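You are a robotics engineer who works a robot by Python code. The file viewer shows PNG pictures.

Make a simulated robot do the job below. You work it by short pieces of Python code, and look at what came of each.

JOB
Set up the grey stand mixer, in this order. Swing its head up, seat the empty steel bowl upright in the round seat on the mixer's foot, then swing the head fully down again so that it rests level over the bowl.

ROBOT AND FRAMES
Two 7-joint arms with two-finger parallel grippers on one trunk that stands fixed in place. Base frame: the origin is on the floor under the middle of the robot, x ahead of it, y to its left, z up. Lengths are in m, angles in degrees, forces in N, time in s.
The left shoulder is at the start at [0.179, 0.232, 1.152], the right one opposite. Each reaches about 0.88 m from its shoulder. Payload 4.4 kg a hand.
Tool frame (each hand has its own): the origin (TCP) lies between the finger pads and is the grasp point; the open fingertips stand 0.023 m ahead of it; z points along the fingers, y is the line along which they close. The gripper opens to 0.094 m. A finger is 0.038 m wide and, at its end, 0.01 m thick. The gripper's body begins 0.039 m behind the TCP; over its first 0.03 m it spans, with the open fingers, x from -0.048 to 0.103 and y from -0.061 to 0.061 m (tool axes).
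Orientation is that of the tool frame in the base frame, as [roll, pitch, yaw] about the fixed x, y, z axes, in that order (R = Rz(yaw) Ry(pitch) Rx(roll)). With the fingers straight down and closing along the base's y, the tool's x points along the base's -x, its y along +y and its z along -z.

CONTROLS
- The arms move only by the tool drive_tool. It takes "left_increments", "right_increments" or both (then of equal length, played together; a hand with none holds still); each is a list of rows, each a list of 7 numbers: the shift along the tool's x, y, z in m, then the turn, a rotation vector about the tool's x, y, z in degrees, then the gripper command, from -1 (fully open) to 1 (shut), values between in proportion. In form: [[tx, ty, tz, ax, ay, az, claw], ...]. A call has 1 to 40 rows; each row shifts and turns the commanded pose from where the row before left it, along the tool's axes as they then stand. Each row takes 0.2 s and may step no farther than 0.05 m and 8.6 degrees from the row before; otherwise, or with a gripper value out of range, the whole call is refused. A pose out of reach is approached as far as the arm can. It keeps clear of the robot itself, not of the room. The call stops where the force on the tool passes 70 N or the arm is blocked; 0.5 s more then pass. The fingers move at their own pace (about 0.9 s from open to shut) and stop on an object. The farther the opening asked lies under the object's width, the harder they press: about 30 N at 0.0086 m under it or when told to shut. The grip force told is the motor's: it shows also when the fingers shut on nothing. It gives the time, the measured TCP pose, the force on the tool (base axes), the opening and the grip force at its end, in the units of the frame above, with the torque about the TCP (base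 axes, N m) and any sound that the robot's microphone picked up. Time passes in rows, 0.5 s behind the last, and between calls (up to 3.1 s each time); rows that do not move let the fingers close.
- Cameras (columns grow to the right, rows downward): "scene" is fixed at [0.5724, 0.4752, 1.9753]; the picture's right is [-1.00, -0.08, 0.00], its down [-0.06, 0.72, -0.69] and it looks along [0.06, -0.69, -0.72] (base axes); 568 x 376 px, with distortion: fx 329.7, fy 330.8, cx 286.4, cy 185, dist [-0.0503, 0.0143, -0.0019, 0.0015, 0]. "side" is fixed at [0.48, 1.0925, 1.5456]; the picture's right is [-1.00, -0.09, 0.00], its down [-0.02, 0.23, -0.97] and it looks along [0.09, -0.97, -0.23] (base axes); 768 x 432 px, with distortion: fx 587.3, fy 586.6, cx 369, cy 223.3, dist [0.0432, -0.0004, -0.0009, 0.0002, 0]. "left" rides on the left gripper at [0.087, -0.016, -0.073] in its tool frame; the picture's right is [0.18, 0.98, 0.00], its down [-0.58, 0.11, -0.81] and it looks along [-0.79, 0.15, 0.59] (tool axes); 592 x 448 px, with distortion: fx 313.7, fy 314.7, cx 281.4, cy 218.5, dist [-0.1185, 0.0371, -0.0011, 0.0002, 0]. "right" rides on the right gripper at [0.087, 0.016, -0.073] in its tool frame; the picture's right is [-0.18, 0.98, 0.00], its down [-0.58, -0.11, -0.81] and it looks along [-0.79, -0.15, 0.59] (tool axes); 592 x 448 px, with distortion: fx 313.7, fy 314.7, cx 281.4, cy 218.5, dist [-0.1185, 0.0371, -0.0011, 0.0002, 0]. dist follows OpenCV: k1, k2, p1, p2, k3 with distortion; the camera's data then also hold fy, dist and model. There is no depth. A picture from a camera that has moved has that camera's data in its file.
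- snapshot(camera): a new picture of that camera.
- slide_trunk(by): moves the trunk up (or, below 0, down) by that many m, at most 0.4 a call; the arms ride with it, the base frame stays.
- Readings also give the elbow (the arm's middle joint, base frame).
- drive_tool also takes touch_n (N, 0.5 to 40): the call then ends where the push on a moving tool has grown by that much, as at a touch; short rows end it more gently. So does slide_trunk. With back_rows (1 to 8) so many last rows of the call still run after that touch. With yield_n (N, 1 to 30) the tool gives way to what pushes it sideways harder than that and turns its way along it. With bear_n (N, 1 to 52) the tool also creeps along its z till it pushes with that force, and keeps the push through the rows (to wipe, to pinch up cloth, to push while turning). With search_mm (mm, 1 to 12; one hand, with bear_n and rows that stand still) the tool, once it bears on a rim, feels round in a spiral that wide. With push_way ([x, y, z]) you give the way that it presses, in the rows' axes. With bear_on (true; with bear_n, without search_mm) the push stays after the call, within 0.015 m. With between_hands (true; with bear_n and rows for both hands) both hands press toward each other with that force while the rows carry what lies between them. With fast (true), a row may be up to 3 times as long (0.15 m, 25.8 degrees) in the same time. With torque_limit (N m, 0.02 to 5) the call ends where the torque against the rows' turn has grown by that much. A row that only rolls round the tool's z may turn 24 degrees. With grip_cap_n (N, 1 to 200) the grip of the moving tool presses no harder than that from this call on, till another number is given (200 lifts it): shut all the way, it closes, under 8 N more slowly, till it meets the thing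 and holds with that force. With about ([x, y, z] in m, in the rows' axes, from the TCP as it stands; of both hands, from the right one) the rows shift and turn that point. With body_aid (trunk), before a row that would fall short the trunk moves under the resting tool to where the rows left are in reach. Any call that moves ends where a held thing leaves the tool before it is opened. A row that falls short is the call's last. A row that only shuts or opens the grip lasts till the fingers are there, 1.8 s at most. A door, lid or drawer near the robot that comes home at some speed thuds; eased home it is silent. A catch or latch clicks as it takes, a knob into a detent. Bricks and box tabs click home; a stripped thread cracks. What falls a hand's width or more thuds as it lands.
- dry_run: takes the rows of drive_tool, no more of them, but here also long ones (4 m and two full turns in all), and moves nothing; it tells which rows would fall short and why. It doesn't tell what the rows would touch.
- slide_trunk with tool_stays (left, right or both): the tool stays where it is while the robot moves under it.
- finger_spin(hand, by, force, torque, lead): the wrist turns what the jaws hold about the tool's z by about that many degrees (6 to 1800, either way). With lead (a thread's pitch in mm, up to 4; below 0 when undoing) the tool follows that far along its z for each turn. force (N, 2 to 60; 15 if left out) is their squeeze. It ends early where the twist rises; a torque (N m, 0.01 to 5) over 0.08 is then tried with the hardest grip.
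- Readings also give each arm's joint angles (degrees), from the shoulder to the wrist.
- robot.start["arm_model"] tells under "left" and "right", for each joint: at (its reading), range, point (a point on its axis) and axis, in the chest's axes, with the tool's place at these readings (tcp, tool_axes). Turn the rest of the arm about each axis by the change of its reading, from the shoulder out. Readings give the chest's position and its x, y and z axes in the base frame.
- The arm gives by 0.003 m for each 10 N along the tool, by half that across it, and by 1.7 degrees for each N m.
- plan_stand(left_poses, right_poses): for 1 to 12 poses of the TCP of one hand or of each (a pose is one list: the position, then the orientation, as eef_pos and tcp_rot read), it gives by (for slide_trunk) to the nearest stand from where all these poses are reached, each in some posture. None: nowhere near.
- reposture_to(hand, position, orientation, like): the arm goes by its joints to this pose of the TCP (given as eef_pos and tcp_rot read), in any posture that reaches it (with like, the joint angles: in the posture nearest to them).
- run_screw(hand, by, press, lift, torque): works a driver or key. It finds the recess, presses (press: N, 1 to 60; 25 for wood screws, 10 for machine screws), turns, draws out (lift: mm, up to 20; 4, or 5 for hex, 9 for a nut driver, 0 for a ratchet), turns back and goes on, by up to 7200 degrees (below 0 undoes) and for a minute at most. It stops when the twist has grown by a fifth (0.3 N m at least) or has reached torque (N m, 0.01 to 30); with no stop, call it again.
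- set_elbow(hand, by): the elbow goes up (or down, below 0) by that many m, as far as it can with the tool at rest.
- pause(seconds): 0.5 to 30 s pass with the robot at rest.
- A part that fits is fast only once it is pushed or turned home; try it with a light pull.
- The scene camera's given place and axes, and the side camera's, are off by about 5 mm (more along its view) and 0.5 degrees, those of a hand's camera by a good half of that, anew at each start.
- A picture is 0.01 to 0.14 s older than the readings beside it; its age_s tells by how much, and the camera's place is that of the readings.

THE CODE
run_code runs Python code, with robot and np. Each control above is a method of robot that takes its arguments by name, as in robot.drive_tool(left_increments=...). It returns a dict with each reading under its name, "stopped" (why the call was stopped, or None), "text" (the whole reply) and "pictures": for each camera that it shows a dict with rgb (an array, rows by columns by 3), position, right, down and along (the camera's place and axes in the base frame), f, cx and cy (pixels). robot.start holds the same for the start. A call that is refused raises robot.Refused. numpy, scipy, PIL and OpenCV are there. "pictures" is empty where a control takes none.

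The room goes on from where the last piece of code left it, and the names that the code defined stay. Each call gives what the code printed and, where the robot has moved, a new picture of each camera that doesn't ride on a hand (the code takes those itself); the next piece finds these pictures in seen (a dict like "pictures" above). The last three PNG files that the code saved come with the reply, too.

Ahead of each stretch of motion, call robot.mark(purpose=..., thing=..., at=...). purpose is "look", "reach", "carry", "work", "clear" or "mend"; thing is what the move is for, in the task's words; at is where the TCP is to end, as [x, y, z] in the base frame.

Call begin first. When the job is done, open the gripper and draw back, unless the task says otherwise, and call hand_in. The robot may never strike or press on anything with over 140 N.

Request:
begin()

```text
The code runs in /workdir/runs/start0.
time: 0.0
left_eef_pos: [0.4596, -0.0054, 1.4662]
left_tcp_rot: [-179.9, 0.0, -179.8]
left_force: [-0.1, -0.6, -0.1]
left_wrist_torque: [-0.01, 0.04, 0.03]
left_grip_width: 0.0939
left_finger_force: 0.0
left_joint angles: [168.5, 47.4, -79.7, 77.2, -37.2, 115.2, -99.9]
left_elbow: [0.3872, 0.2887, 1.4587]
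right_eef_pos: [0.3197, -0.4972, 1.1634]
right_tcp_rot: [-180.0, 0.0, 180.0]
right_force: [0.2, -0.1, 0.5]
right_wrist_torque: [0.05, 0.02, -0.02]
right_grip_width: 0.094
right_finger_force: 0.1
right_joint angles: [139.6, 23.0, 80.2, 132.8, -123.9, -89.6, -130.0]
right_elbow: [0.5216, -0.2145, 1.3097]
trunk travel left (down, up): [-0.133, 0.256]
chest position: [0.1392, -0.0006, 1.1259]
chest axes: [[0.9077, 0.0, -0.4196], [0.0, 1.0, 0.0], [0.4196, 0.0, 0.9077]]
at 0 s; pictures: scene, side
```

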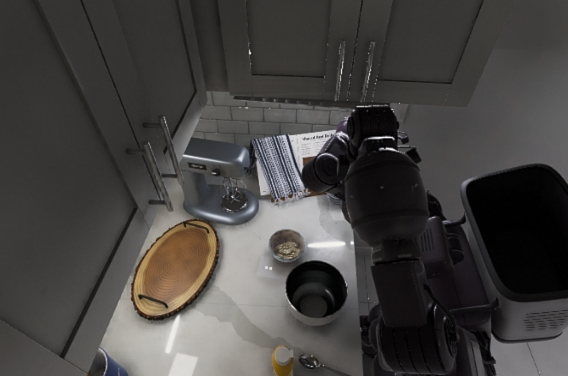

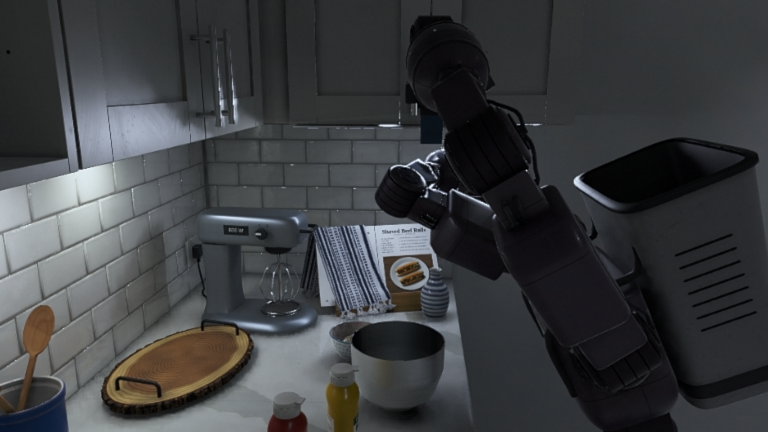

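```python
from PIL import Image
import cv2, json
print(robot.start.keys())
print(robot.start['arm_model'])
P={}
for c in ['scene','side','left','right']:
    r=robot.snapshot(camera=c)
    P[c]=r['pictures'][c]
    print(c,{k:v for k,v in P[c].items() if k!='rgb'})
def save(pic,name,box=None,s=3,gamma=0.7):
    im=pic['rgb'] if isinstance(pic,dict) else pic
    im=(255*(np.asarray(im)/255.)**gamma).astype(np.uint8)
    I=Image.fromarray(im)
    if box: I=I.crop(box)
    I=I.resize((int(I.width*s),int(I.height*s)),Image.BICUBIC)
    I.save(name)
save(P['left'],'l.png',s=2);save(P['right'],'r.png',s=2)
save(P['side'],'s.png',(170,180,470,432),4)
```

```text
dict_keys(['stopped', 'text', 'time', 'left_eef_pos', 'left_tcp_rot', 'left_force', 'left_wrist_torque', 'left_grip_width', 'left_finger_force', 'left_joint angles', 'left_elbow', 'right_eef_pos', 'right_tcp_rot', 'right_force', 'right_wrist_torque', 'right_grip_width', 'right_finger_force', 'right_joint angles', 'right_elbow', 'trunk travel left (down, up)', 'chest position', 'chest axes', 'pictures', 'arm_model'])
{'left': {'at': [168.54, 47.44, -79.68, 77.23, -37.15, 115.16, -99.87], 'range': [[-66.0, 170.0], [-23.0, 147.0], [-147.0, 147.0], [2.0, 144.0], [-164.0, 164.0], [-115.0, 115.0], [-172.0, 172.0]], 'point': [[0.02, 0.1708, 0.0], [0.0243, 0.232, 0.0413], [0.0436, 0.258, 0.1489], [0.0862, 0.2879, 0.4077], [0.0879, 0.2033, 0.4856], [0.0791, -0.0061, 0.592], [0.1022, -0.0062, 0.542]], 'axis': [[0.0, -0.9553, -0.2955], [-0.9801, -0.0587, 0.1898], [-0.1716, -0.2311, -0.9577], [0.9821, -0.1162, -0.148], [0.0372, 0.891, -0.4525], [0.8942, 0.1725, 0.4132], [-0.4197, 0.0013, 0.9077]], 'slides': [False, False, False, False, False, False, False], 'tcp': [0.1471, -0.0063, 0.4449], 'tool_axes': [[-0.9077, -0.0011, -0.4197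], [-0.0005, 1.0, -0.0016], [0.4197, -0.0013, -0.9077]]}, 'right': {'at': [139.6, 23.04, 80.22, 132.82, -123.87, -89.59, -130.05], 'range': [[-66.0, 170.0], [-23.0, 147.0], [-147.0, 147.0], [2.0, 144.0], [-164.0, 164.0], [-115.0, 115.0], [-172.0, 172.0]], 'point': [[0.02, -0.1708, 0.0], [0.0342, -0.2334, 0.0368], [0.1066, -0.2192, 0.1214], [0.2694, -0.2154, 0.3292], [0.216, -0.3171, 0.3231], [0.0795, -0.497, 0.2582], [0.1025, -0.497, 0.2082]], 'axis': [[0.0, -0.9553, 0.2955], [0.7615, -0.1916, -0.6192], [0.6448, 0.1265, 0.7538], [0.7392, -0.3541, -0.5729], [-0.5809, -0.7657, -0.2763], [-0.6949, 0.6432, -0.3214], [0.4196, -0.0002, -0.9077]], 'slides': [False, False, False, False, False, False, False], 'tcp': [0.1474, -0.4971, 0.1111], 'tool_axes': [[-0.9077, -0.0003, -0.4196], [-0.0001, 1.0, -0.0003], [0.4196, -0.0002, -0.9077]]}}
scene {'position': array([0.5724, 0.4752, 1.9753]), 'right': array([-0.9968, -0.0797,  0.    ]), 'down': array([-0.0575,  0.7191, -0.6925]), 'along': array([ 0.0552, -0.6903, -0.7214]), 'f': 329.7, 'cx': 286.4, 'cy': 185.0, 'fy': 330.8, 'dist': array([-0.0503,  0.0143, -0.0019,  0.0015,  0.    ]), 'model': 'radial', 'age_s': 0.114}
side {'position': array([0.48  , 1.0925, 1.5456]), 'right': array([-0.9961, -0.088 ,  0.    ]), 'down': array([-0.0203,  0.2297, -0.9731]), 'along': array([ 0.0857, -0.9693, -0.2306]), 'f': 587.3, 'cx': 369.0, 'cy': 223.3, 'fy': 586.6, 'dist': array([ 0.0432, -0.0004, -0.0009,  0.0002,  0.    ]), 'model': 'radial', 'age_s': 0.106}
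left {'position': array([ 0.3712, -0.0233,  1.54  ]), 'right': array([-0.1846,  0.9828, -0.0017]), 'down': array([0.5807, 0.1104, 0.8066]), 'along': array([ 0.7929,  0.1479, -0.5911]), 'f': 313.7, 'cx': 281.4, 'cy': 218.5, 'fy': 314.7, 'dist': array([-0.1185,  0.0371, -0.0011,  0.0002,  0.    ]), 'model': 'radial', 'age_s': 0.094}
right {'position': array([ 0.2333, -0.4818,  1.2372]), 'right': array([ 1.839e-01,  9.830e-01, -5.000e-04]), 'down': array([ 0.5812, -0.1083,  0.8065]), 'along': array([ 0.7927, -0.1487, -0.5912]), 'f': 313.7, 'cx': 281.4, 'cy': 218.5, 'fy': 314.7, 'dist': array([-0.1185,  0.0371, -0.0011,  0.0002,  0.    ]), 'model': 'radial', 'age_s': 0.098}
at 0 s; pictures: l.png, r.png, s.png
```

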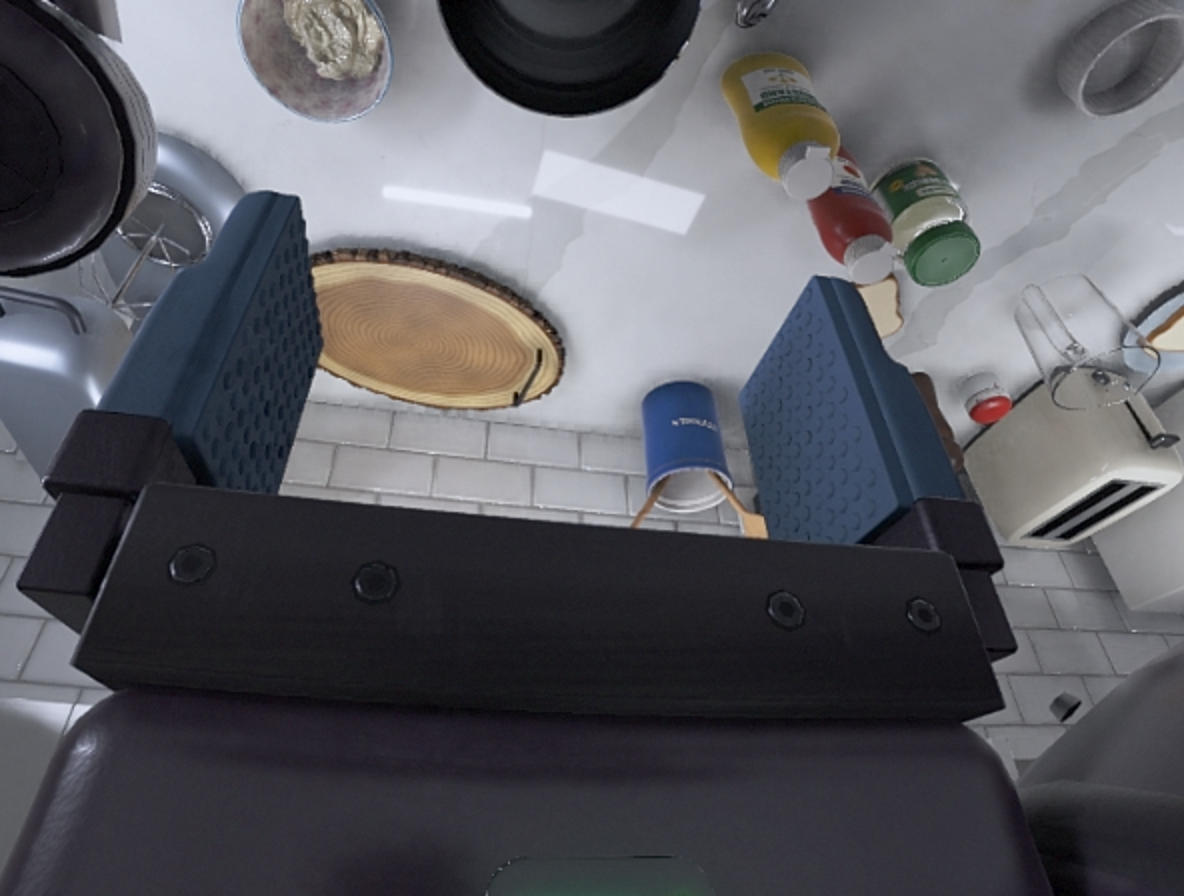

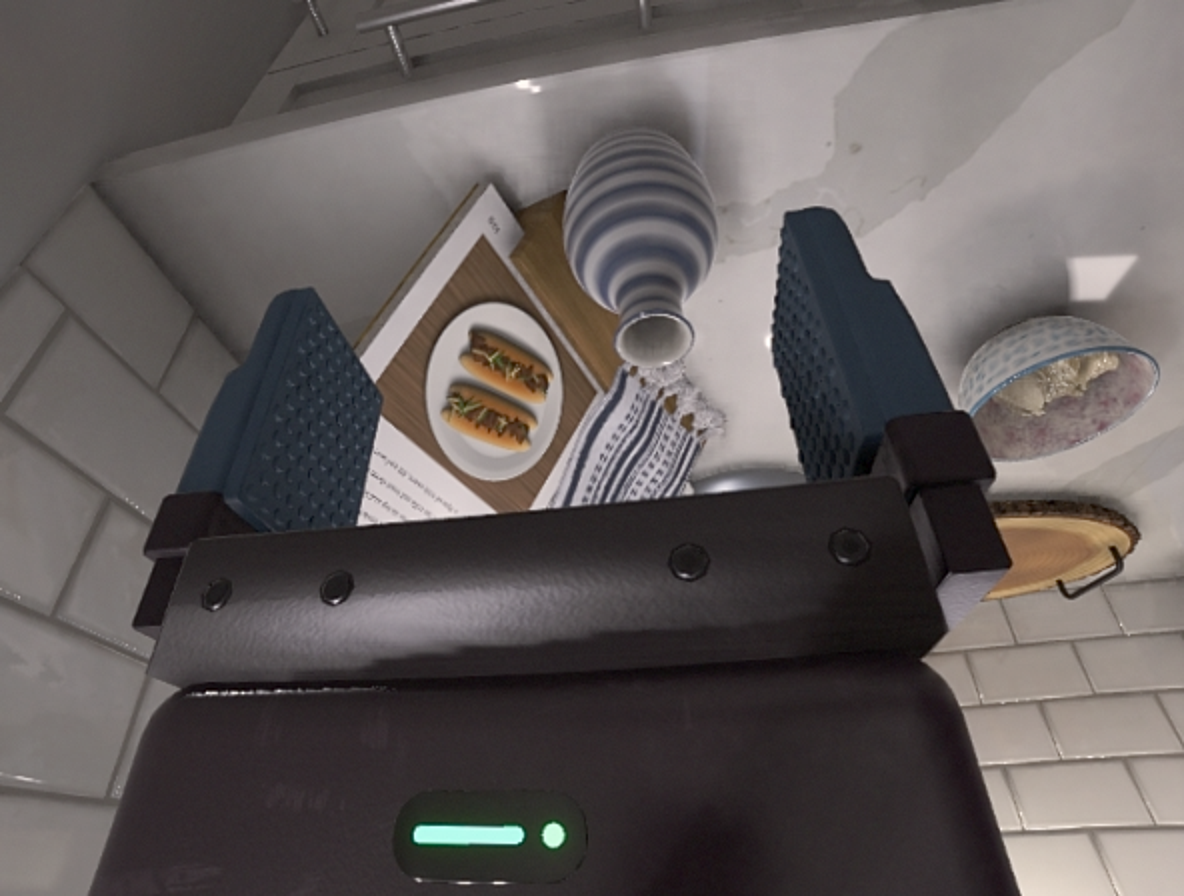

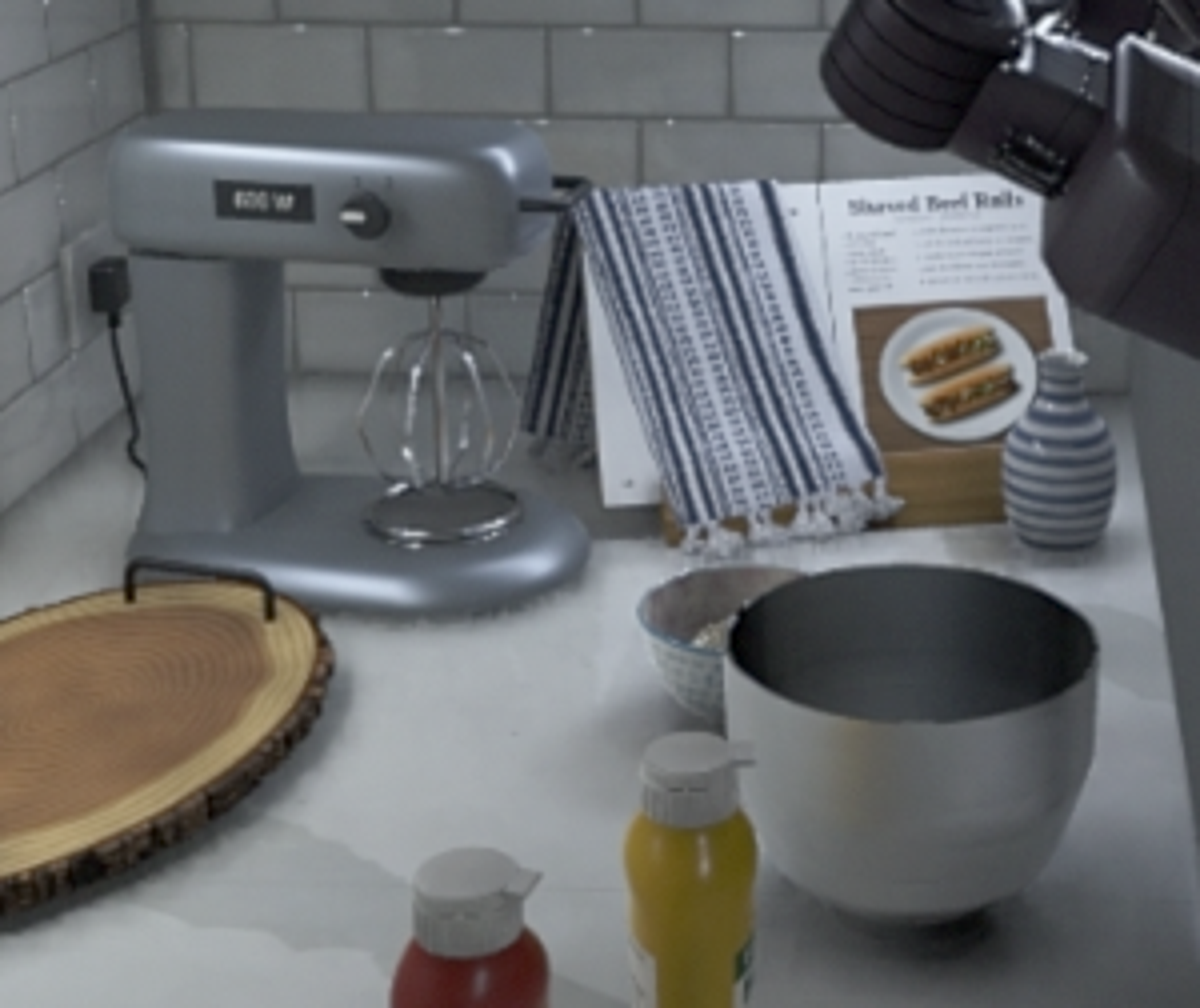

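```python
def avg(c,n=8):
    ps=[robot.snapshot(camera=c)['pictures'][c] for _ in range(n)]
    p=dict(ps[-1]); p['rgb']=np.mean([q['rgb'].astype(float) for q in ps],0); return p
for c in ['scene','side','left','right']: P[c]=avg(c)
P0=dict(P)
save(P['scene'],'a.png',(160,120,290,240),9)
save(P['side'],'b.png',(185,195,335,345),8)
save(P['left'],'c.png',(0,50,150,250),6)
```

```text
at 0 s; pictures: a.png, b.png, c.png
```

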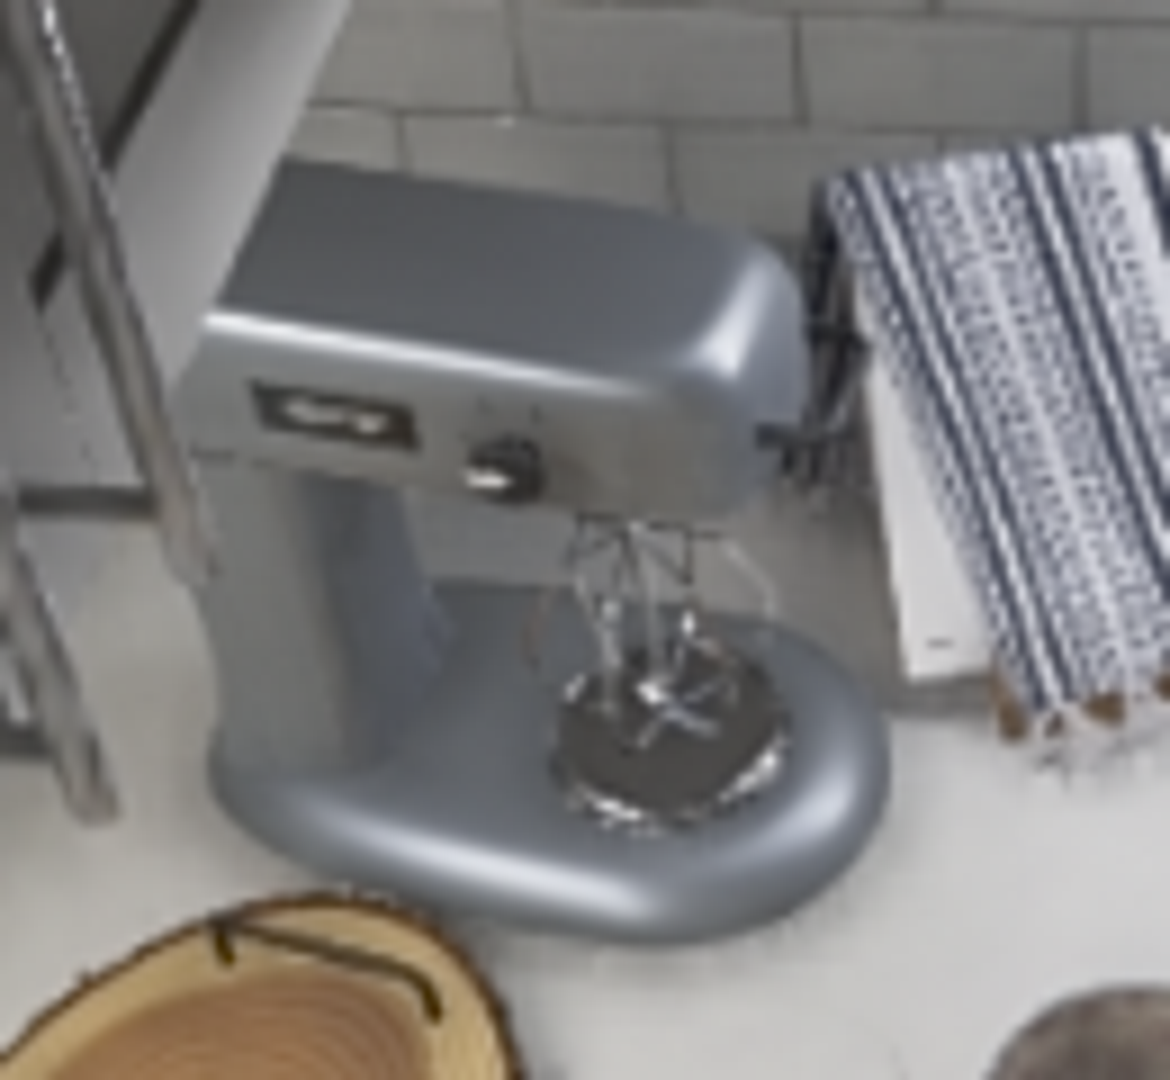

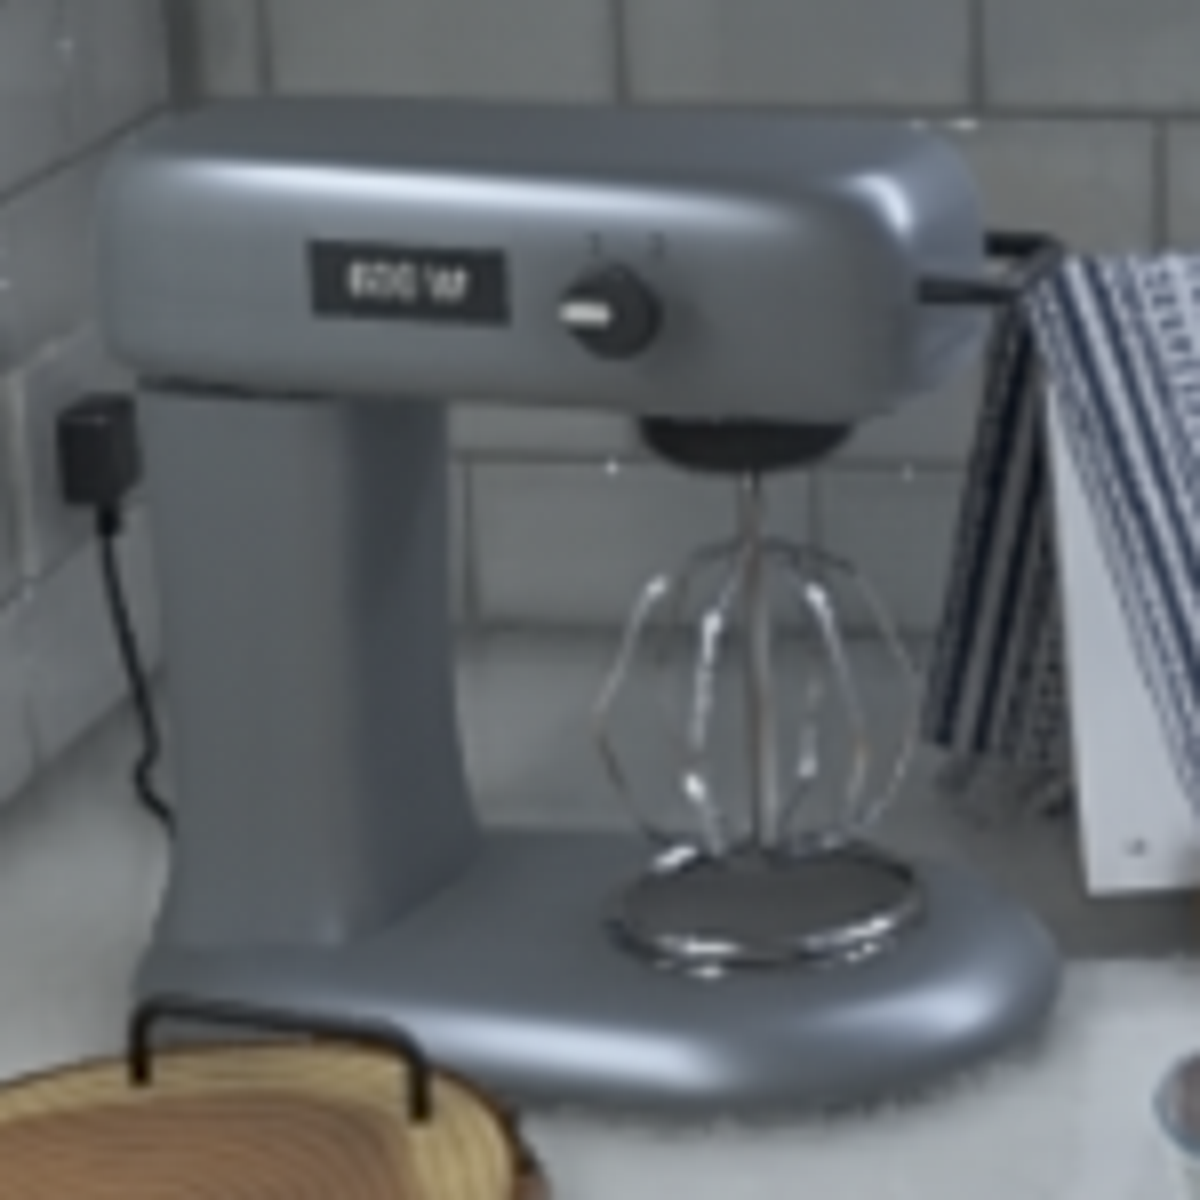

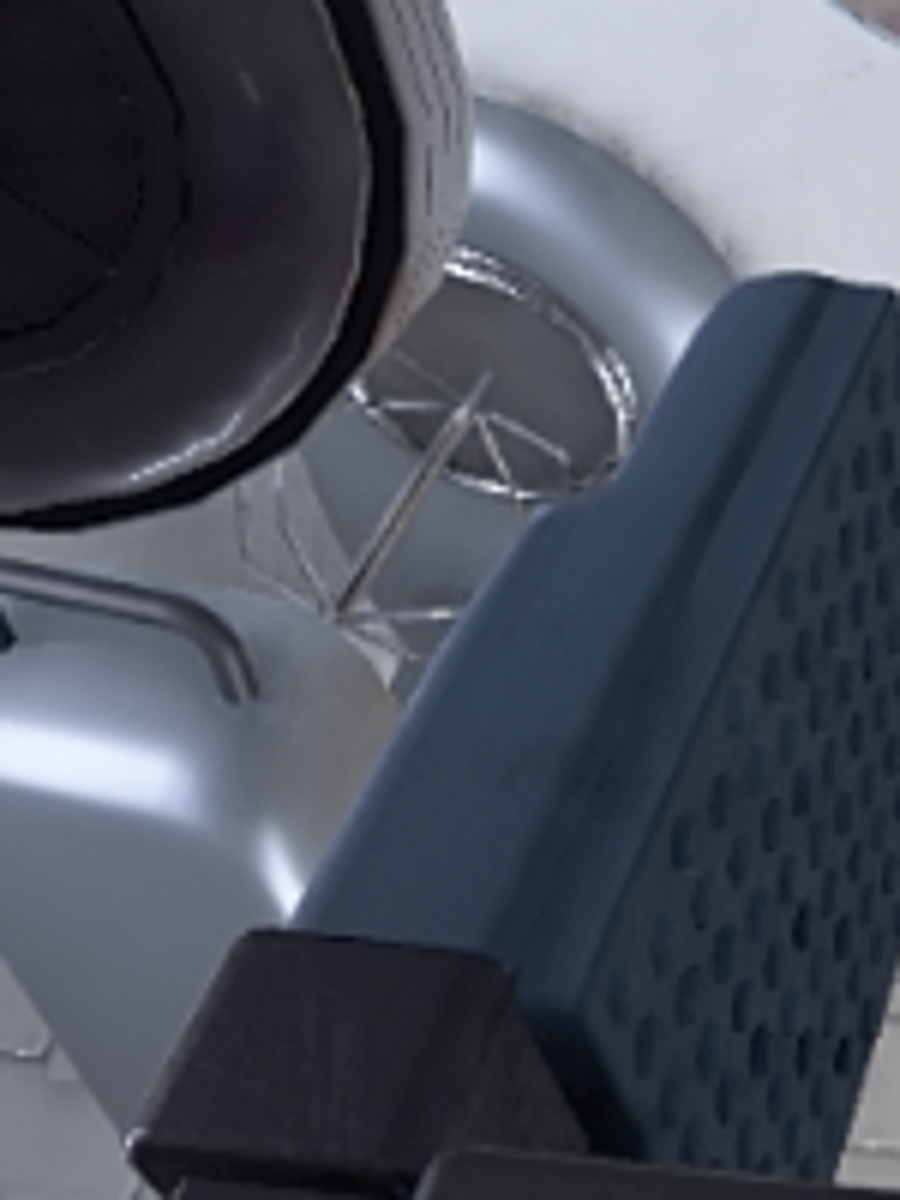

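```python
from scipy.spatial.transform import Rotation as Rot
from scipy.optimize import least_squares
np.set_printoptions(precision=4,suppress=True,linewidth=150)
def KK(p): return np.array([[p['f'],0,p['cx']],[0,p['fy'],p['cy']],[0,0,1.]])
def RR(p): return np.array([p['right'],p['down'],p['along']],float)
def ray(p,uv):
    x=cv2.undistortPointsIter(np.array([[uv]],float),KK(p),np.array(p['dist'],float),None,None,(3,50,1e-9))[0,0]
    d=RR(p).T@np.array([x[0],x[1],1]); return np.array(p['position'],float),d/np.linalg.norm(d)
def proj(p,X):
    X=np.atleast_2d(np.array(X,float)); Y=(X-p['position'])@RR(p).T
    return cv2.projectPoints(Y,np.zeros(3),np.zeros(3),KK(p),np.array(p['dist'],float))[0][:,0]
def tri(obs):
    A=np.zeros((3,3));b=np.zeros(3)
    for p,uv in obs:
        o,d=ray(p,uv);M=np.eye(3)-np.outer(d,d);A+=M;b+=M@o
    X=np.linalg.solve(A,b)
    return X,[np.round(proj(p,X)[0]-uv,1) for p,uv in obs]
def onz(p,uv,z):
    o,d=ray(p,uv);return o+d*(z-o[2])/d[2]
def C(x0,y0,s): return lambda X,Y: np.array([x0+X/s-.5,y0+Y/s-.5])
a=C(160,120,9);b=C(185,195,8);c=C(0,50,6)
S,D,L=P['scene'],P['side'],P['left']
print('seat',tri([(S,a(670,735)),(D,b(765,905)),(L,c(485,375))]))
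print('handle near root',tri([(S,a(760,437)),(D,b(920,290)),(L,c(240,695))]))
print('label TL',tri([(S,a(250,380)),(D,b(308,240))]))
print('label TR',tri([(S,a(410,405)),(D,b(507,250))]))
print('label BR',tri([(S,a(418,452)),(D,b(510,327))]))
print('label BL',tri([(S,a(265,428)),(D,b(313,315))]))
print('knob mark',tri([(S,a(487,478)),(D,b(585,313))]))
print('tray handle',tri([(S,a(433,1020)),(D,b(420,1120))]),tri([(S,a(228,965)),(D,b(140,1085))]))
print('handle far corner',tri([(S,a(860,340)),(D,b(1052,245))]))
print('whisk bottom',tri([(S,a(665,705)),(D,b(765,850)),(L,c(468,410))]))
save(P['scene'],'a.png',(255,215,375,345),8)
save(P['side'],'b.png',(320,300,460,420),8)
save(P['left'],'c.png',(100,0,400,120),4)
```

```text
seat (array([ 0.8587, -0.4047,  0.9423]), [array([ 0.7, -0.2]), array([-0.1,  0.9]), array([0.1, 1.5])])
handle near root (array([ 0.7896, -0.3624,  1.1751]), [array([ 0.2, -0.2]), array([-0.1,  0.3]), array([0.3, 0.4])])
label TL (array([ 0.9932, -0.3642,  1.1879]), [array([0.4, 0. ]), array([-0.6, -0.1])])
label TR (array([ 0.9248, -0.3545,  1.1884]), [array([0.6, 0. ]), array([-0.8, -0.1])])
label BR (array([ 0.9258, -0.355 ,  1.1626]), [array([0.8, 0. ]), array([-1.1, -0.1])])
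label BL (array([ 0.9925, -0.3635,  1.1628]), [array([0.3, 0. ]), array([-0.5, -0.1])])
knob mark (array([ 0.8921, -0.3311,  1.1739]), [array([ 0.3, -0. ]), array([-0.4, -0. ])])
tray handle (array([ 0.9319, -0.2417,  0.9354]), [array([ 0.7, -0. ]), array([-1.1, -0.1])]) (array([ 1.0293, -0.2634,  0.9343]), [array([ 0.6, -0. ]), array([-1. , -0.1])])
handle far corner (array([ 0.7572, -0.4177,  1.1783]), [array([ 0.4, -0. ]), array([-0.5, -0. ])])
whisk bottom (array([ 0.8582, -0.4032,  0.9637]), [array([ 0.7, -0. ]), array([-0.3,  0.7]), array([-0.1,  1.3])])
at 0 s; pictures: a.png, b.png, c.png
```

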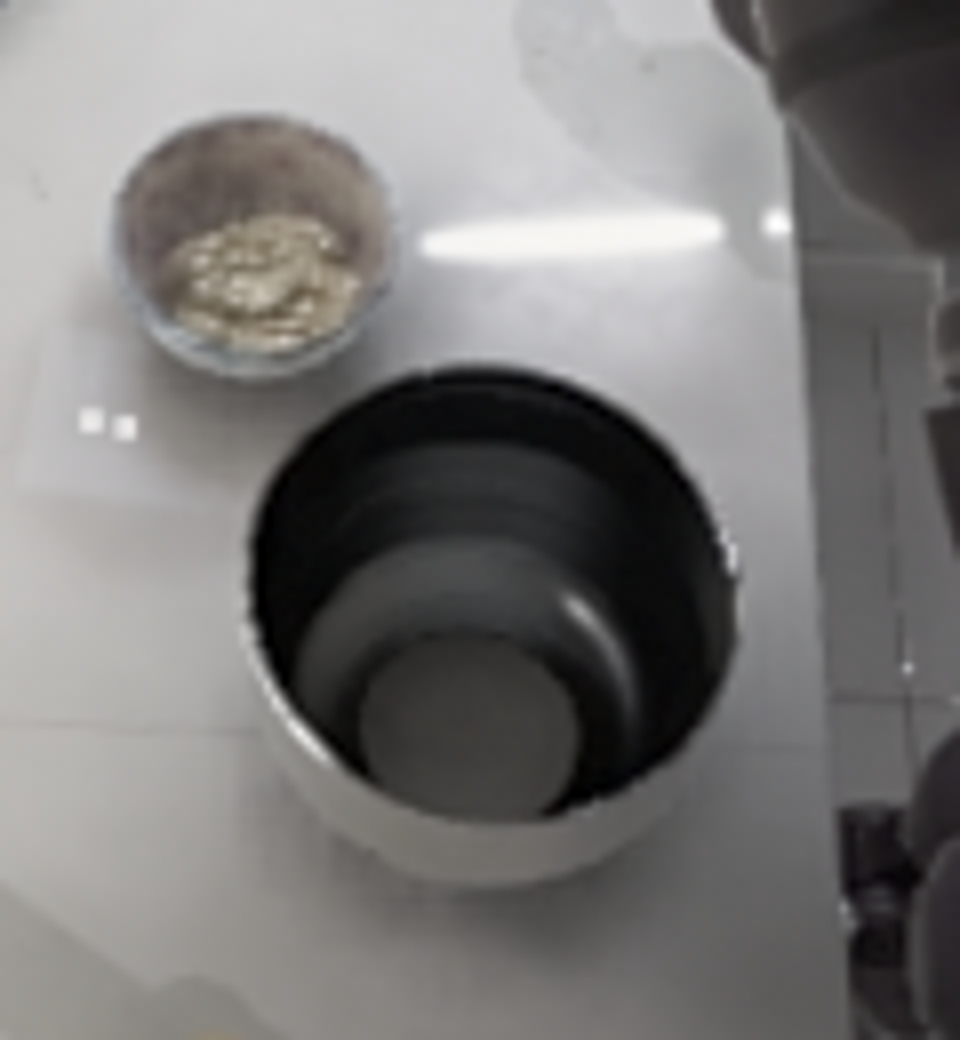

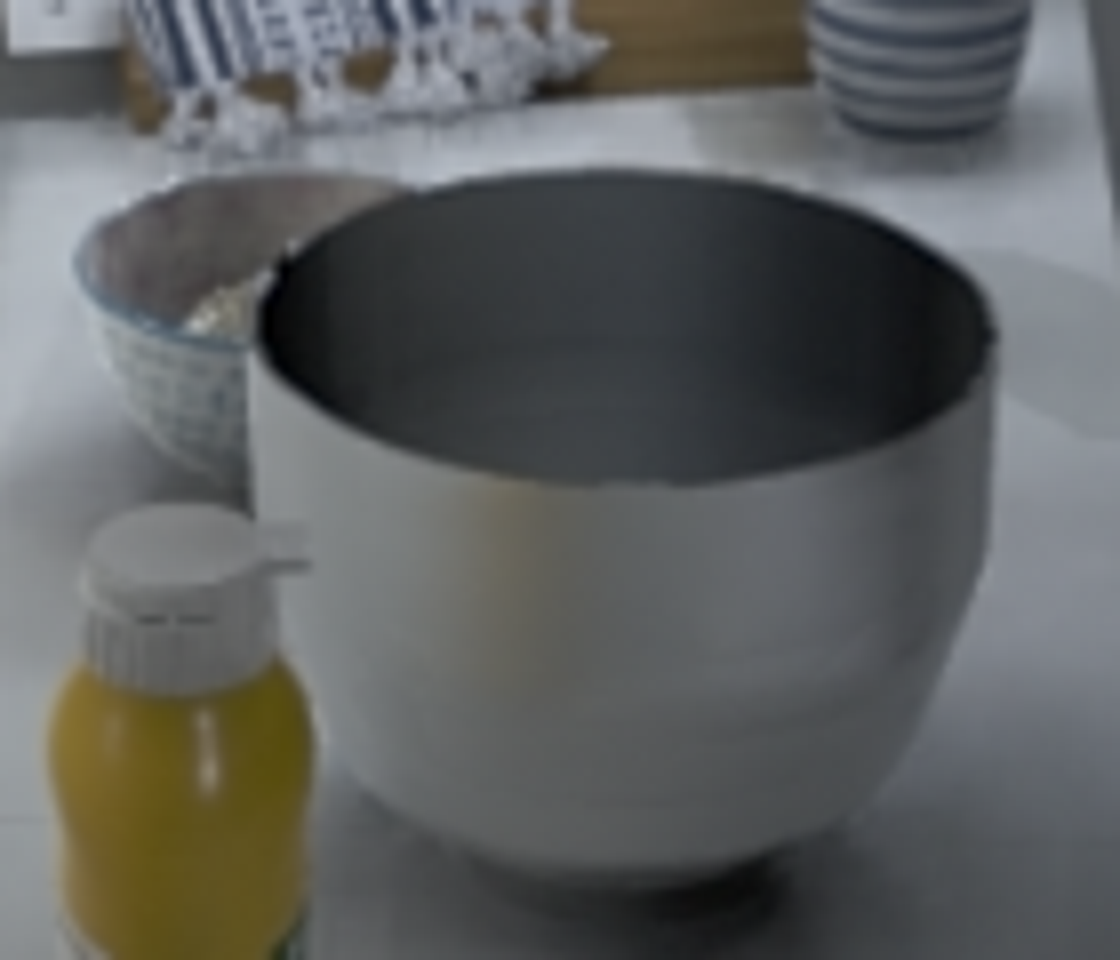

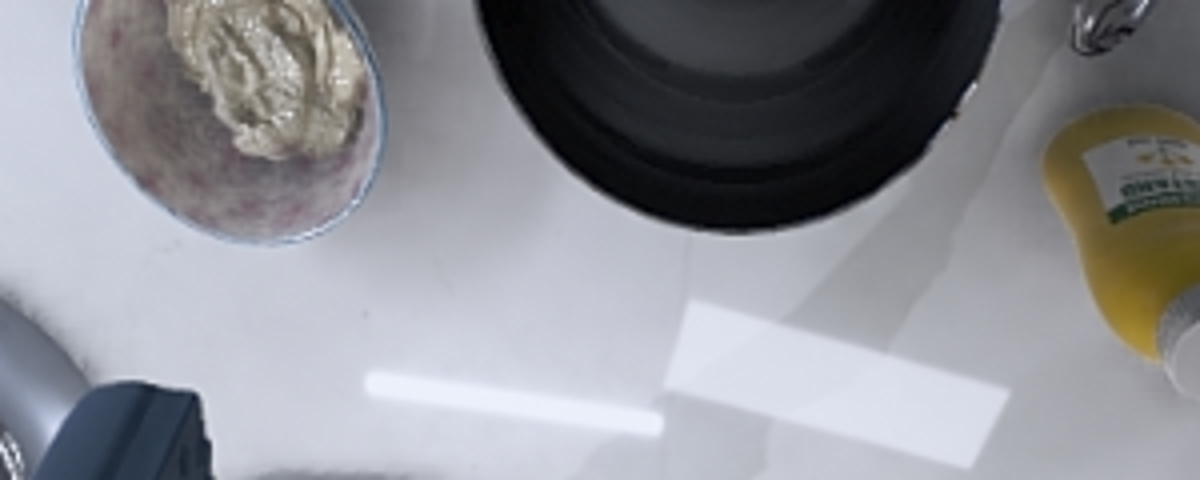

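```python
a2=C(255,215,8);b2=C(320,300,8);c2=C(100,0,4)
def fitcirc(obs,x0,fixz=None,fixr=None):
    def f(x):
        z=x[2] if fixz is None else fixz; r=x[3] if fixr is None else fixr
        out=[]
        t=np.linspace(0,2*np.pi,1441)
        pts=np.c_[x[0]+r*np.cos(t),x[1]+r*np.sin(t),z+0*t]
        for p,uvs in obs:
            for uv in uvs:
                q=onz(p,uv,z); v=q[:2]-x[:2]; n=np.linalg.norm(v); v=v/n
                q0=np.r_[x[:2]+r*v,z]; tt=np.array([-v[1],v[0],0])
                u=proj(p,[q0,q0+1e-3*tt]); d=u[1]-u[0]; d/=np.linalg.norm(d)
                e=uv-u[0]; out.append(e[0]*d[1]-e[1]*d[0])
        return np.array(out)
    s=least_squares(f,x0,x_scale=0.01); return s.x,np.round(s.fun,1)
rimS=[a2(*x) for x in [(480,365),(350,402),(270,500),(247,600),(275,705),(370,795),(490,825),(600,805),(700,725),(740,610),(700,480),(600,392)]]
rimD=[b2(*x) for x in [(252,325),(320,232),(450,182),(610,168),(780,185),(920,243),(997,330),(930,425),(780,478),(630,488),(450,466),(320,412)]]
rimL=[c2(*x) for x in [(473,5),(510,100),(600,195),(735,238),(850,208),(935,148),(1000,25)]]
print(fitcirc([(S,rimS),(D,rimD),(L,rimL)],[0.5,0,1.05,0.09]))
print(fitcirc([(S,rimS),(D,rimD)],[0.5,0,1.05,0.09]))
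print(fitcirc([(S,[a2(*x) for x in [(360,728),(470,635),(580,735),(395,665),(550,665),(555,800)]]),(L,[c2(*x) for x in [(605,5),(660,58),(735,76),(800,62),(850,10)]])],[0.5,0,.92,0.05]))
print('small',fitcirc([(S,[a2(*x) for x in [(112,235),(255,112),(398,235),(250,355),(155,148),(355,150),(160,322)]]),(D,[b2(*x) for x in [(75,265),(130,205),(260,173),(130,325),(230,348)]]),(L,[c2(*x) for x in [(73,45),(110,160),(270,246),(388,120),(345,10)]])],[0.6,-.2,.98,0.06]))
print('seat',fitcirc([(S,[a(*x) for x in [(553,750),(575,680),(670,640),(760,665),(792,730),(760,795),(660,830),(580,805)]]),(D,[b(*x) for x in [(608,915),(660,860),(860,850),(928,895),(870,950),(750,968),(660,957)]]),(L,[c(*x) for x in [(465,248),(570,300),(635,400),(600,480),(520,502),(420,462),(350,395)]])],[0.86,-.4,.94,0.05]))
save(P['scene'],'a.png',None,2.2,0.55)
save(P['side'],'b.png',None,1.8,0.55)
```

```text
(array([0.5186, 0.0073, 1.0513, 0.0919]), array([-0.2, -0.3,  0.1, -0.8, -1.7, -1.5, -0.5,  0.2,  0.7,  0.4,  0.2, -0.2, -0.4, -0.4, -0.8, -0.7, -0.7,  0.3,  0.2,  0.4, -0. ,  0.1, -0. ,
        0.1, -0.6,  0.4,  1.2,  1. ,  1.6, -0. , -0.6]))
(array([0.52  , 0.0087, 1.0525, 0.0924]), array([-0.2, -0.1,  0.6, -0.2, -1. , -0.8, -0. ,  0.5,  0.7,  0.2, -0. , -0.3,  0.6,  0.4, -0.3, -0.3, -0.4,  0.4, -0.2, -0.1, -0.3, -0.1, -0. ,
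        0.4]))
(array([0.5355, 0.0116, 0.9312, 0.0553]), array([ 7.4,  3.7, -1.1,  7.4,  0.1, -0.3, -4.9, -2.5, -0.3, -0.8, -0.2]))
small (array([ 0.622 , -0.1931,  0.9745,  0.0658]), array([-0.7, -0. ,  1.5,  0.3, -0.4,  1.1, -0.1, -0.3, -0.2, -0.3,  0.1,  0.6, -0.5, -0.1,  1.3, -0.4, -0.7]))
seat (array([ 0.8564, -0.4041,  0.9444,  0.0572]), array([-0.4, -0.9, -0.2,  0.9,  1.4,  0.4, -0.2, -0.7,  0.8, -1.1, -0.4,  1.1,  0.4,  0.4,  0.6, -1.2, -1.4, -0.4,  1.4, -0.4, -0.3, -0.2]))
at 0 s; pictures: a.png, b.png
```

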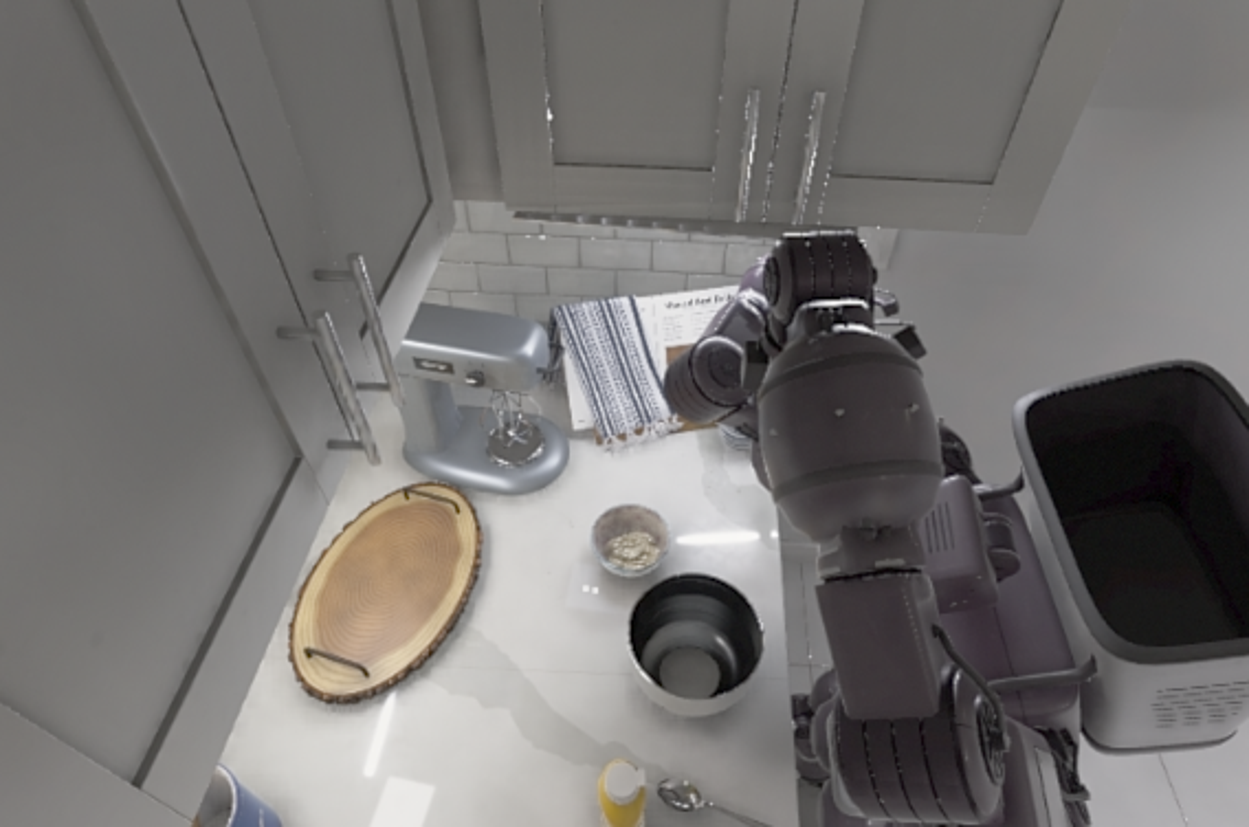

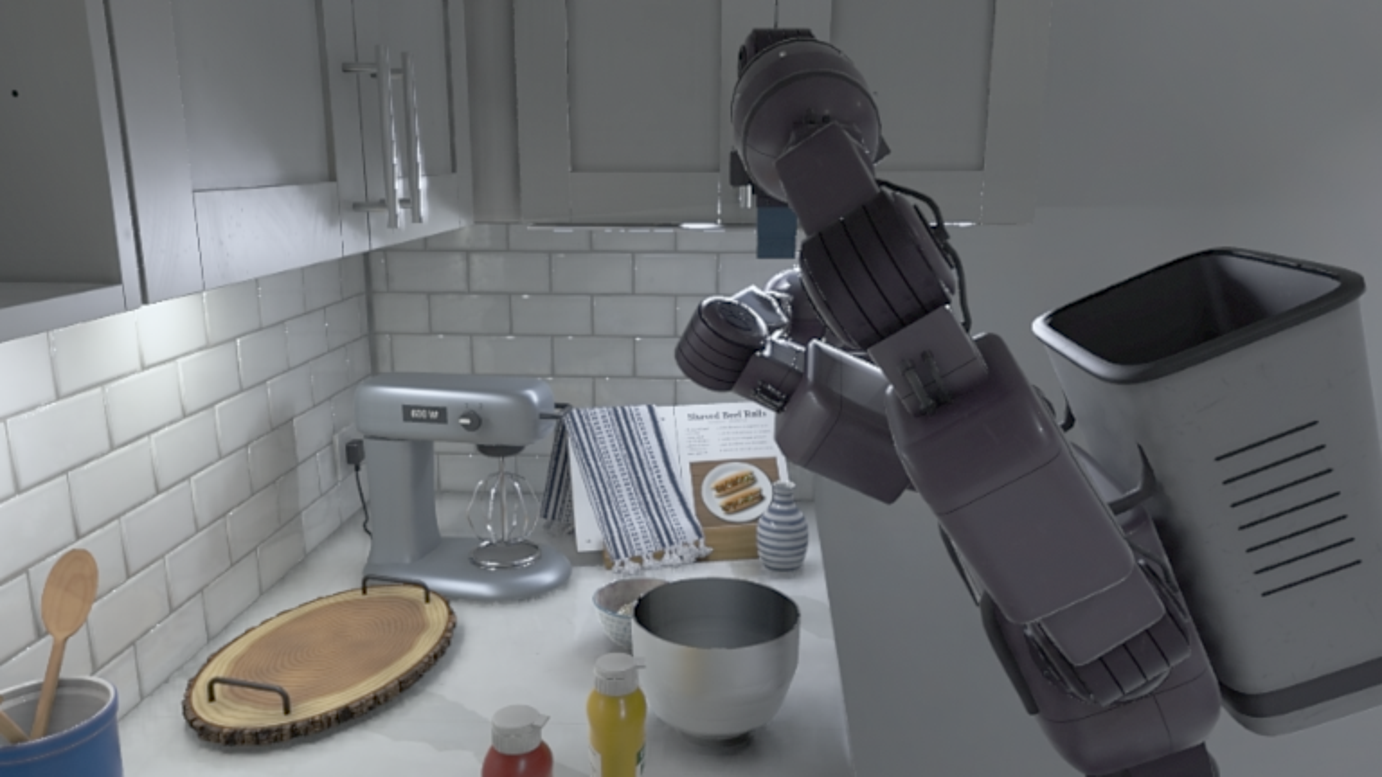

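```python
a3=C(0,0,2.2);b3=C(0,0,1.8);r3=C(0,0,2);Rr=P['right']
print('cab handle1 bottom',tri([(S,a3(375,462)),(D,b3(396,226))]))
print('cab handle1 top',tri([(S,a3(323,316)),(D,b3(382,47))]))
print('cab handle2 bottom',tri([(S,a3(400,405)),(D,b3(419,222))]))
print('cab handle1 root',tri([(S,a3(330,445)),(D,b3(355,206))]))
print('cab corner',tri([(S,a3(455,222)),(D,b3(473,225))]))
print('cab panel corner',tri([(S,a3(300,457)),(D,b3(335,181))]))
print('cab panel corner2',tri([(S,a3(138,785)),(D,b3(195,192))]))
print('cab2 panel corner',tri([(S,a3(553,166)),(D,b3(571,171))]))
print('cab2 corner',tri([(S,a3(1028,234)),(D,b3(1032,224))]))
print('cab2 handle',tri([(S,a3(741,220)),(D,b3(747,208))]))
print('towel top left',tri([(S,a(835,185)),(D,b(1040,280))]))
print('book bl',tri([(S,a(905,678)),(D,b(1088,890))]))
print('vase top',tri([(Rr,r3(655,337)),(D,b3(784,484))]))
print('mustard top',tri([(S,a3(622,780)),(D,b3(615,661)),(L,r3(808,175))]))
for uv in [(145,303),(250,278),(370,250),(460,228)]:
    o,d=ray(D,b3(*uv)); print(o+d*(0.885-o[0])/d[0])
# counter edge
for z in [0.90,0.91,0.92]:
    print(z,onz(S,a3(778,520),z),onz(S,a3(797,800),z),onz(D,b3(822,560),z),onz(D,b3(850,750),z),onz(Rr,r3(300,122),z),onz(Rr,r3(800,17),z))
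```

```text
cab handle1 bottom (array([0.8324, 0.0823, 1.476 ]), [array([ 1.1, -0. ]), array([-1.2, -0.3])])
cab handle1 top (array([0.8336, 0.0782, 1.6391]), [array([-0.4, -0. ]), array([0.3, 0.1])])
cab handle2 bottom (array([0.8321, 0.0103, 1.4751]), [array([0.7, 0. ]), array([-0.8, -0.2])])
cab handle1 root (array([0.8705, 0.0813, 1.4943]), [array([ 0.4, -0. ]), array([-0.5, -0.1])])
cab corner (array([ 0.8752, -0.3555,  1.4477]), [array([0.6, 0. ]), array([-0.7, -0.1])])
cab panel corner (array([0.875 , 0.1163, 1.5189]), [array([ 0.8, -0. ]), array([-0.9, -0.3])])
cab panel corner2 (array([0.8733, 0.3711, 1.5183]), [array([ 2.5, -0.5]), array([-2.3, -1. ])])
cab2 panel corner (array([ 0.7411, -0.3814,  1.52  ]), [array([ 0.3, -0. ]), array([-0.4, -0. ])])
cab2 corner (array([ 0.117 , -0.3837,  1.451 ]), [array([-0.6,  0.1]), array([ 0.6, -0.3])])
cab2 handle (array([ 0.4974, -0.3486,  1.4728]), [array([-0.1,  0. ]), array([ 0., -0.])])
towel top left (array([ 0.7945, -0.5827,  1.1247]), [array([ 0.9, -0. ]), array([-1.2, -0. ])])
book bl (array([ 0.757 , -0.4545,  0.9344]), [array([ 0.5, -0. ]), array([-0.9,  0. ])])
vase top (array([ 0.4323, -0.4792,  1.044 ]), [array([-0.5,  3.8]), array([0.8, 0.9])])
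mustard top (array([0.601 , 0.2154, 1.0905]), [array([ 1.2, -0.4]), array([1.4, 2. ]), array([-1.2,  3.9])])
[0.885  0.422  1.4467]
[0.885  0.2748 1.4466]
[0.885  0.0089 1.4454]
[ 0.885  -0.3309  1.445 ]
0.9 [ 0.3699 -0.2978  0.9   ] [0.3696 0.1685 0.9   ] [ 0.3683 -0.5389  0.9   ] [0.3692 0.0229 0.9   ] [ 0.3681 -0.6563  0.9   ] [ 0.3644 -0.3885  0.9   ]
0.91 [ 0.3718 -0.2906  0.91  ] [0.3715 0.1713 0.91  ] [ 0.3701 -0.5136  0.91  ] [0.3709 0.0395 0.91  ] [ 0.3641 -0.6511  0.91  ] [ 0.3605 -0.3913  0.91  ]
0.92 [ 0.3737 -0.2835  0.92  ] [0.3734 0.1742 0.92  ] [ 0.3718 -0.4884  0.92  ] [0.3726 0.056  0.92  ] [ 0.3601 -0.6459  0.92  ] [ 0.3566 -0.3941  0.92  ]
at 0 s; pictures: none, as the robot has not moved
```

```python
for z in [1.20,1.21]:
    p1,p2=onz(S,a(210,320),z),onz(S,a(630,384),z); d=p2-p1; print(p1,p2,np.degrees(np.arctan2(d[1],-d[0])))
    p1,p2=onz(S,a(290,158),z),onz(S,a(640,205),z); d=p2-p1; print(p1,p2,np.degrees(np.arctan2(d[1],-d[0])))
print('bar',[onz(L,c(*u),1.176) for u in [(0,573),(90,592),(170,608),(215,638),(240,695),(5,635)]])
print('bar side',[onz(D,b(*u),1.176) for u in [(920,290),(1010,293),(985,242),(1045,244)]])
AM=robot.start['arm_model']
def fk(hand,q,st):
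    m=AM[hand];R=np.eye(3);t=np.zeros(3);pts=[]
    for i in range(7):
        p=np.array(m['point'][i]);ax=np.array(m['axis'][i]);ax/=np.linalg.norm(ax)
        pts.append(R@p+t)
        Ri=Rot.from_rotvec(ax*np.radians(q[i]-m['at'][i])).as_matrix()
        t=R@(p-Ri@p)+t;R=R@Ri
    pts.append(R@np.array(m['tcp'])+t)
    Cx=np.array(st['chest axes']).T;cp=np.array(st['chest position'])
    return np.array(pts)@Cx.T+cp, Cx@R@np.array(m['tool_axes']).T
st=robot.start
for h in ['left','right']: print(*fk(h,st[h+'_joint angles'],st),sep='\n')
def eul(R): return Rot.from_matrix(R).as_euler('xyz',degrees=True)
def mat(e): return Rot.from_euler('xyz',e,degrees=True).as_matrix()
def pose(st,h): return np.array(st[h+'_eef_pos']),mat(st[h+'_tcp_rot'])
def rows_from(p0,R0,seq):
    out=[];p,R=p0,R0
    for q,Q,g in seq:
        out.append([*map(float,R.T@(q-p)),*map(float,Rot.from_matrix(R.T@Q).as_rotvec(degrees=True)),float(g)]);p,R=q,Q
    return out
def slerp(R0,R1,s): return R0@Rot.from_rotvec(s*Rot.from_matrix(R0.T@R1).as_rotvec()).as_matrix()
def bez(pts,s):
    pts=[np.array(p,float) for p in pts]
    while len(pts)>1: pts=[(1-s)*p+s*q for p,q in zip(pts[:-1],pts[1:])]
    return pts[0]
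def ease(s,k=0.6): return (1-k)*s+k*(3*s*s-2*s**3)
def chk(rows):
    r=np.array(rows);print('rows',len(r),'max step',np.linalg.norm(r[:,:3],axis=1).max().round(4),np.linalg.norm(r[:,3:6],axis=1).max().round(2))
def gw(w): return 1-2*w/0.094
save(P['scene'],'a.png',(190,70,420,130),5,0.55)
save(P['side'],'b.png',(240,100,460,150),5,0.55)
```

```text
[ 1.0146 -0.3848  1.2   ] [ 0.839  -0.3607  1.2   ] 7.817050421439955
[ 1.0115 -0.4891  1.2   ] [ 0.8568 -0.4694  1.2   ] 7.253517372652369
[ 1.0089 -0.3737  1.21  ] [ 0.8355 -0.3499  1.21  ] 7.817050421439977
[ 1.0059 -0.4767  1.21  ] [ 0.8531 -0.4572  1.21  ] 7.25351737265242
bar [array([ 0.7503, -0.4097,  1.176 ]), array([ 0.7534, -0.3876,  1.176 ]), array([ 0.7559, -0.3675,  1.176 ]), array([ 0.7655, -0.3594,  1.176 ]), array([ 0.7877, -0.3617,  1.176 ]), array([ 0.7743, -0.4206,  1.176 ])]
bar side [array([ 0.7892, -0.3617,  1.176 ]), array([ 0.7595, -0.3604,  1.176 ]), array([ 0.7809, -0.4295,  1.176 ]), array([ 0.7602, -0.4284,  1.176 ])]
[[ 0.1574  0.1702  1.1175]
 [ 0.1786  0.2314  1.1532]
 [ 0.2413  0.2573  1.2427]
 [ 0.3888  0.2871  1.4597]
 [ 0.4231  0.2024  1.5296]
 [ 0.4599 -0.007   1.6298]
 [ 0.4599 -0.007   1.5747]
 [ 0.4599 -0.007   1.4677]]
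[[-1.     -0.0013 -0.0001]
 [-0.0013  1.     -0.0001]
 [ 0.0001 -0.     -1.    ]]
[[ 0.1574 -0.1714  1.1175]
 [ 0.1857 -0.234   1.145 ]
 [ 0.2869 -0.2197  1.1913]
 [ 0.5219 -0.2157  1.3116]
 [ 0.4709 -0.3175  1.3286]
 [ 0.3199 -0.4975  1.3271]
 [ 0.3198 -0.4975  1.2721]
 [ 0.3198 -0.4976  1.1651]]
[[-1.     -0.0001 -0.0005]
 [-0.0002  1.     -0.0005]
 [ 0.0005 -0.0005 -1.    ]]
at 0 s; pictures: a.png, b.png
```

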